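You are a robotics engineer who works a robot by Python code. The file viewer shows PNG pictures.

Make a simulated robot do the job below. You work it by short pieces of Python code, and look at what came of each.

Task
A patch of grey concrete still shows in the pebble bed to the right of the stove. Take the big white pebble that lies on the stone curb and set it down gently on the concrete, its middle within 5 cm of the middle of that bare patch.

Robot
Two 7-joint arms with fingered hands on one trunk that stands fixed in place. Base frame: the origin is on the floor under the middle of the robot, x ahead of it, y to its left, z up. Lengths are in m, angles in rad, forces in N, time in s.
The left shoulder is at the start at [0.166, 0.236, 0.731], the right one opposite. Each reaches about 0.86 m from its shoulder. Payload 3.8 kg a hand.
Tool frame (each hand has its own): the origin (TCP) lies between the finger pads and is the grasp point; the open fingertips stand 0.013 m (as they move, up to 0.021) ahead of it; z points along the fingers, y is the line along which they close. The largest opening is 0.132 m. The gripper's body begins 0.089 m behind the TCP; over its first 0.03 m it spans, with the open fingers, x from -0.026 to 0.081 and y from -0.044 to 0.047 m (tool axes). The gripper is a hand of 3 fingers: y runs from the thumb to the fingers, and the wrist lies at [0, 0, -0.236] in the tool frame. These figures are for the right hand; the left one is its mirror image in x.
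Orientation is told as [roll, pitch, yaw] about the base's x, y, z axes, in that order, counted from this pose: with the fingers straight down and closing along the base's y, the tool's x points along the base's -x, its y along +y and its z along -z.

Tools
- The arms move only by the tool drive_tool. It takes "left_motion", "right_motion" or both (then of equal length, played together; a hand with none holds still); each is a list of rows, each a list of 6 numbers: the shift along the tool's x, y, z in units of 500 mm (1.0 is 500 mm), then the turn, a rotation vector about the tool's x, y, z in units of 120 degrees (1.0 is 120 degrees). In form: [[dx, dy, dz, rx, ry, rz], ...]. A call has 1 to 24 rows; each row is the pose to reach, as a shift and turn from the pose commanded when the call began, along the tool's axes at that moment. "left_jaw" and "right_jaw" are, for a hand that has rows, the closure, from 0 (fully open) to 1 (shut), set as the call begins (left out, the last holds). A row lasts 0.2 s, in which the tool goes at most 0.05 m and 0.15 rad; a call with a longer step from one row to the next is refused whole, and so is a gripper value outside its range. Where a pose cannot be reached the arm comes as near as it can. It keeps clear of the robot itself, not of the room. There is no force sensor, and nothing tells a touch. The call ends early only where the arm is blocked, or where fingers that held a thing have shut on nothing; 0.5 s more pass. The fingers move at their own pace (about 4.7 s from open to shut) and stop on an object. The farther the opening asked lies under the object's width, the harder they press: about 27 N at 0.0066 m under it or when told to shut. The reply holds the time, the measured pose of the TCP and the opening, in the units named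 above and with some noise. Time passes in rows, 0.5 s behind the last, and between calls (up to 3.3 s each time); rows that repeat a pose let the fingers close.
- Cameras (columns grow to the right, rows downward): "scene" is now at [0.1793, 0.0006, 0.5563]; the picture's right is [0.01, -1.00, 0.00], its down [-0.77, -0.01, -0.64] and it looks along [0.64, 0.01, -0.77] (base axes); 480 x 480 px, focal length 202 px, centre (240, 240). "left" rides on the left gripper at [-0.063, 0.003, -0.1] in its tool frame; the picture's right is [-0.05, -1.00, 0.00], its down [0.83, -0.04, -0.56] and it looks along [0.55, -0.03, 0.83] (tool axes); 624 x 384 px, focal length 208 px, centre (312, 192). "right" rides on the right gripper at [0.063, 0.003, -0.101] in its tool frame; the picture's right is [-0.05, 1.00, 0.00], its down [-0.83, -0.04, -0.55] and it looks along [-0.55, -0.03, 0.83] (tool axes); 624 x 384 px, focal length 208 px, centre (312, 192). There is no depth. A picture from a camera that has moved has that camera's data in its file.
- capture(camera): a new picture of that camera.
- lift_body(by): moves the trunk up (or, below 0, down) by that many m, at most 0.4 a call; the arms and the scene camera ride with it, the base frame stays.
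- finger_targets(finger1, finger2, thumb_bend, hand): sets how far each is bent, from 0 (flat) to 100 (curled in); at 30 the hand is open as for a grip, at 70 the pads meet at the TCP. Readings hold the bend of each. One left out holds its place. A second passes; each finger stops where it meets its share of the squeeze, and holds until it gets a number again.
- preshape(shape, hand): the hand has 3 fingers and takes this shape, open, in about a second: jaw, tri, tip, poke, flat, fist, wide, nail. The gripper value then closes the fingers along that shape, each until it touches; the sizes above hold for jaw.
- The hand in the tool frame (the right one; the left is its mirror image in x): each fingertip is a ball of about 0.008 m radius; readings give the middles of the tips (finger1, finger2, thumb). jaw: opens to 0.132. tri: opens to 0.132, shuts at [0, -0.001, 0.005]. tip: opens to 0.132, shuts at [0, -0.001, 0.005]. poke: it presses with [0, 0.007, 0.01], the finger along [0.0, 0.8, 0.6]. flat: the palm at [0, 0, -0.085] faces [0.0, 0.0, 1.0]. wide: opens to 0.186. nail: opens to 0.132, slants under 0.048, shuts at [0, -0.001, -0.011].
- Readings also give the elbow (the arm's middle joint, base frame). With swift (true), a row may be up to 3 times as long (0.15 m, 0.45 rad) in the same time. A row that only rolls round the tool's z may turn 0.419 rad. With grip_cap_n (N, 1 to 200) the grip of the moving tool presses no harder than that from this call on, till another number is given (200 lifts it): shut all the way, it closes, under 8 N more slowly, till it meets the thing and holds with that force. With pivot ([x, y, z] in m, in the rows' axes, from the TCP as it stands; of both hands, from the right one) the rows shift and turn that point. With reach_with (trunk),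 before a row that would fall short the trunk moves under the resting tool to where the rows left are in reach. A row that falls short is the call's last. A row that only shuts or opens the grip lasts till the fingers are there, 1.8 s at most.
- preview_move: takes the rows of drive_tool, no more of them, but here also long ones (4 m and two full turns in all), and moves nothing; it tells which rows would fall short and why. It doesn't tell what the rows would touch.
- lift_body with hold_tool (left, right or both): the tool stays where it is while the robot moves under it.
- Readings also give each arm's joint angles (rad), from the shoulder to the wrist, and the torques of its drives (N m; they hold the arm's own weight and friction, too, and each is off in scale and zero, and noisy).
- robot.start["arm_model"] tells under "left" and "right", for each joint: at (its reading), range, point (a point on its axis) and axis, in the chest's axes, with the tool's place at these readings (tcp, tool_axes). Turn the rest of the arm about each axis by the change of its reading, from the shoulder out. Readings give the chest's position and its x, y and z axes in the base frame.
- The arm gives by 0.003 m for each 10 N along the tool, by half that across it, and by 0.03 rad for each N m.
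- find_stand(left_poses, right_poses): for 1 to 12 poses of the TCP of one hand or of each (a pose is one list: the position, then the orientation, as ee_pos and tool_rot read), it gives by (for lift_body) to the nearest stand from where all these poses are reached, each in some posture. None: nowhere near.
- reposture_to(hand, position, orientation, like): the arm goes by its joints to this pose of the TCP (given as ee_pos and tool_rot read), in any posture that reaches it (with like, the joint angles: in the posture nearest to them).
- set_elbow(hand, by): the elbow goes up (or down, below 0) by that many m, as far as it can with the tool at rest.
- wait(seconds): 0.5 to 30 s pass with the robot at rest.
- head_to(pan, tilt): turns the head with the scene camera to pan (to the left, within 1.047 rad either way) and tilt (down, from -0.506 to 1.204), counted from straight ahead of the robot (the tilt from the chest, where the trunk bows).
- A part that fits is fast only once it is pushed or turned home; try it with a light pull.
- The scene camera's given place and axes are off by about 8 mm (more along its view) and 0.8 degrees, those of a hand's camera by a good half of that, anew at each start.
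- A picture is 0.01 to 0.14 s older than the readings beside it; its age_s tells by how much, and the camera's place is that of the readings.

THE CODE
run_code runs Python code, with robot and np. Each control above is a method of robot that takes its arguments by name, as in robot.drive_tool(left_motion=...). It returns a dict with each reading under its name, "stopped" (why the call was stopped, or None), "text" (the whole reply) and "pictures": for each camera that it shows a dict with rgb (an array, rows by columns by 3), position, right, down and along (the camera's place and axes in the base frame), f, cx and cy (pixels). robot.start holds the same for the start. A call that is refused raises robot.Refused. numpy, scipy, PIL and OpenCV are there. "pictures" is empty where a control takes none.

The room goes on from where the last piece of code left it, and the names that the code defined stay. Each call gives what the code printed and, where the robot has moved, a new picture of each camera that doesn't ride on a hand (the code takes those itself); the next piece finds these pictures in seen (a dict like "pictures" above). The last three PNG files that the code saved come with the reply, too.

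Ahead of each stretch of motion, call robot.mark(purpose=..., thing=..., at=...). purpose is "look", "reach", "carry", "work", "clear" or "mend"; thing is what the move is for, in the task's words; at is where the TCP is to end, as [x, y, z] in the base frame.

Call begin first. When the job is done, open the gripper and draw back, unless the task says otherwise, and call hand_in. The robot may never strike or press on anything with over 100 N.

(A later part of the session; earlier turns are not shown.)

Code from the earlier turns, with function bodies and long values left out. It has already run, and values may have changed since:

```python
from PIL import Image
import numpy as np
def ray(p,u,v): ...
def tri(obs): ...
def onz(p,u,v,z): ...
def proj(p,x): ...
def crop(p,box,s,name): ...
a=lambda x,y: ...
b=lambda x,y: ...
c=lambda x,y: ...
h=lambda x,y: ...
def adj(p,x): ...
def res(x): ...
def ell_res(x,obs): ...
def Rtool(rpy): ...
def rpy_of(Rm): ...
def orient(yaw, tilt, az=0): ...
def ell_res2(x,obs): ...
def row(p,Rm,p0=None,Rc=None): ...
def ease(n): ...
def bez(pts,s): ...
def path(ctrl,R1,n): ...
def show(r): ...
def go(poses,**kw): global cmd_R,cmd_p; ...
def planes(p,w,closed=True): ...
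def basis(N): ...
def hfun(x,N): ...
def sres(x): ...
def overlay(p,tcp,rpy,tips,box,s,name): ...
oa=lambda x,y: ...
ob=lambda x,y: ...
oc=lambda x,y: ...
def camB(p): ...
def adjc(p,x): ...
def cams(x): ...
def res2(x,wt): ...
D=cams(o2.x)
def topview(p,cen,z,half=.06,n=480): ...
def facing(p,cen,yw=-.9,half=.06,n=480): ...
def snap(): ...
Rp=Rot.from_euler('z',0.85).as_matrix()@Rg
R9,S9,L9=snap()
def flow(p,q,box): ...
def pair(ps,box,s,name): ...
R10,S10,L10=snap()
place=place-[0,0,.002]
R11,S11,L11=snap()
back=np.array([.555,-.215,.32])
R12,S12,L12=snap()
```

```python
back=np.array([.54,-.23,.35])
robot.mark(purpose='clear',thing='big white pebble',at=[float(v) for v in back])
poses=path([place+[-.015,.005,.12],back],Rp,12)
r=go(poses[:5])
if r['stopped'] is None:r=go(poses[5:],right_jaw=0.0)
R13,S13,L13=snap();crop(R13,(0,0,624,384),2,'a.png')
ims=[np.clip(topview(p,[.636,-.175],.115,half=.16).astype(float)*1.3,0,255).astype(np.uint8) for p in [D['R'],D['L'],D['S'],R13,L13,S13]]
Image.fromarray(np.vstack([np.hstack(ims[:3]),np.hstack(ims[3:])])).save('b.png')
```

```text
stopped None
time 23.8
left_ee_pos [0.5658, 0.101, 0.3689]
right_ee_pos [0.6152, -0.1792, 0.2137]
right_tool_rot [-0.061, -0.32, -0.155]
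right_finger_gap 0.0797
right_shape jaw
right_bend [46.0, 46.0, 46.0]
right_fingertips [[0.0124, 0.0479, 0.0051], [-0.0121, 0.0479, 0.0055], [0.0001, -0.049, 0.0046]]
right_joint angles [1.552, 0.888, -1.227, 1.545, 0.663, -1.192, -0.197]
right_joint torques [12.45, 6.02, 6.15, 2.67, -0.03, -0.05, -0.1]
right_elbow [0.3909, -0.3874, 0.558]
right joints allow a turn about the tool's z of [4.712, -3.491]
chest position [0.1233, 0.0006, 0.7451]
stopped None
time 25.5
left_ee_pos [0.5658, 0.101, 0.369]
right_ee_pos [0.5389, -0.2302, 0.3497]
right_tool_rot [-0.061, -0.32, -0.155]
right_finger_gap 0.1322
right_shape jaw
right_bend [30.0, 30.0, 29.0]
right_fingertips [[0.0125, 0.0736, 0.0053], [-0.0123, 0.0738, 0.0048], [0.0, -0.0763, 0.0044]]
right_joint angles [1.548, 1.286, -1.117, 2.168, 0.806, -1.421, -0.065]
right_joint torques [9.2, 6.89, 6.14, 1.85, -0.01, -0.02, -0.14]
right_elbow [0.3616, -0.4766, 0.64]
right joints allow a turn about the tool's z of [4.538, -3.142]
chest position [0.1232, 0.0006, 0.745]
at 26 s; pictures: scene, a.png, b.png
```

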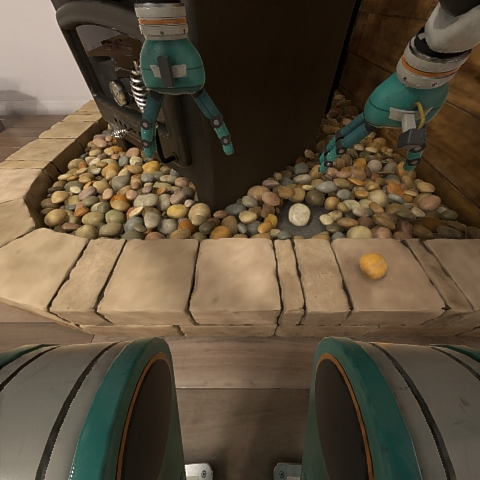

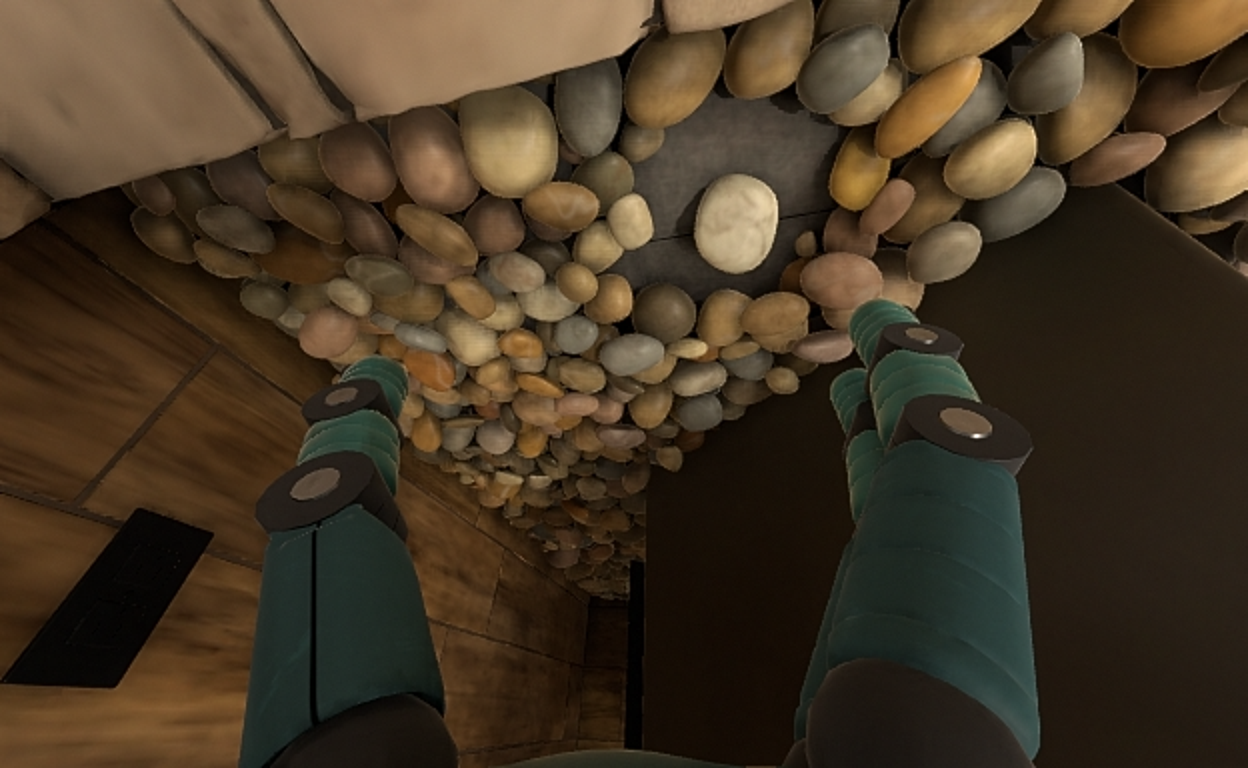

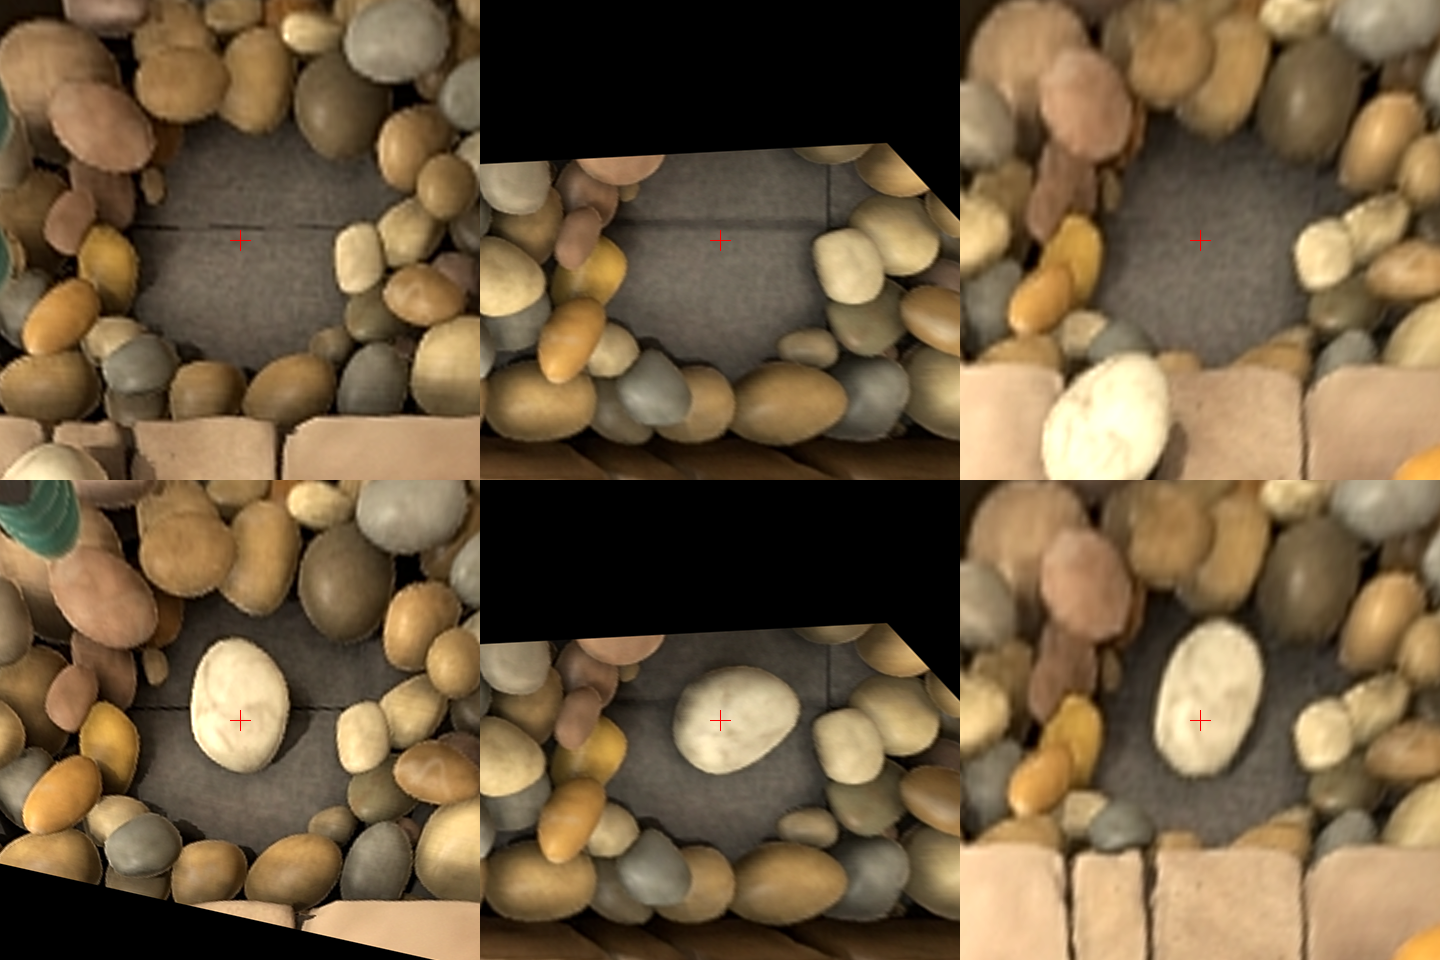

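Request:
hand_in()

```text
Handed in.
```

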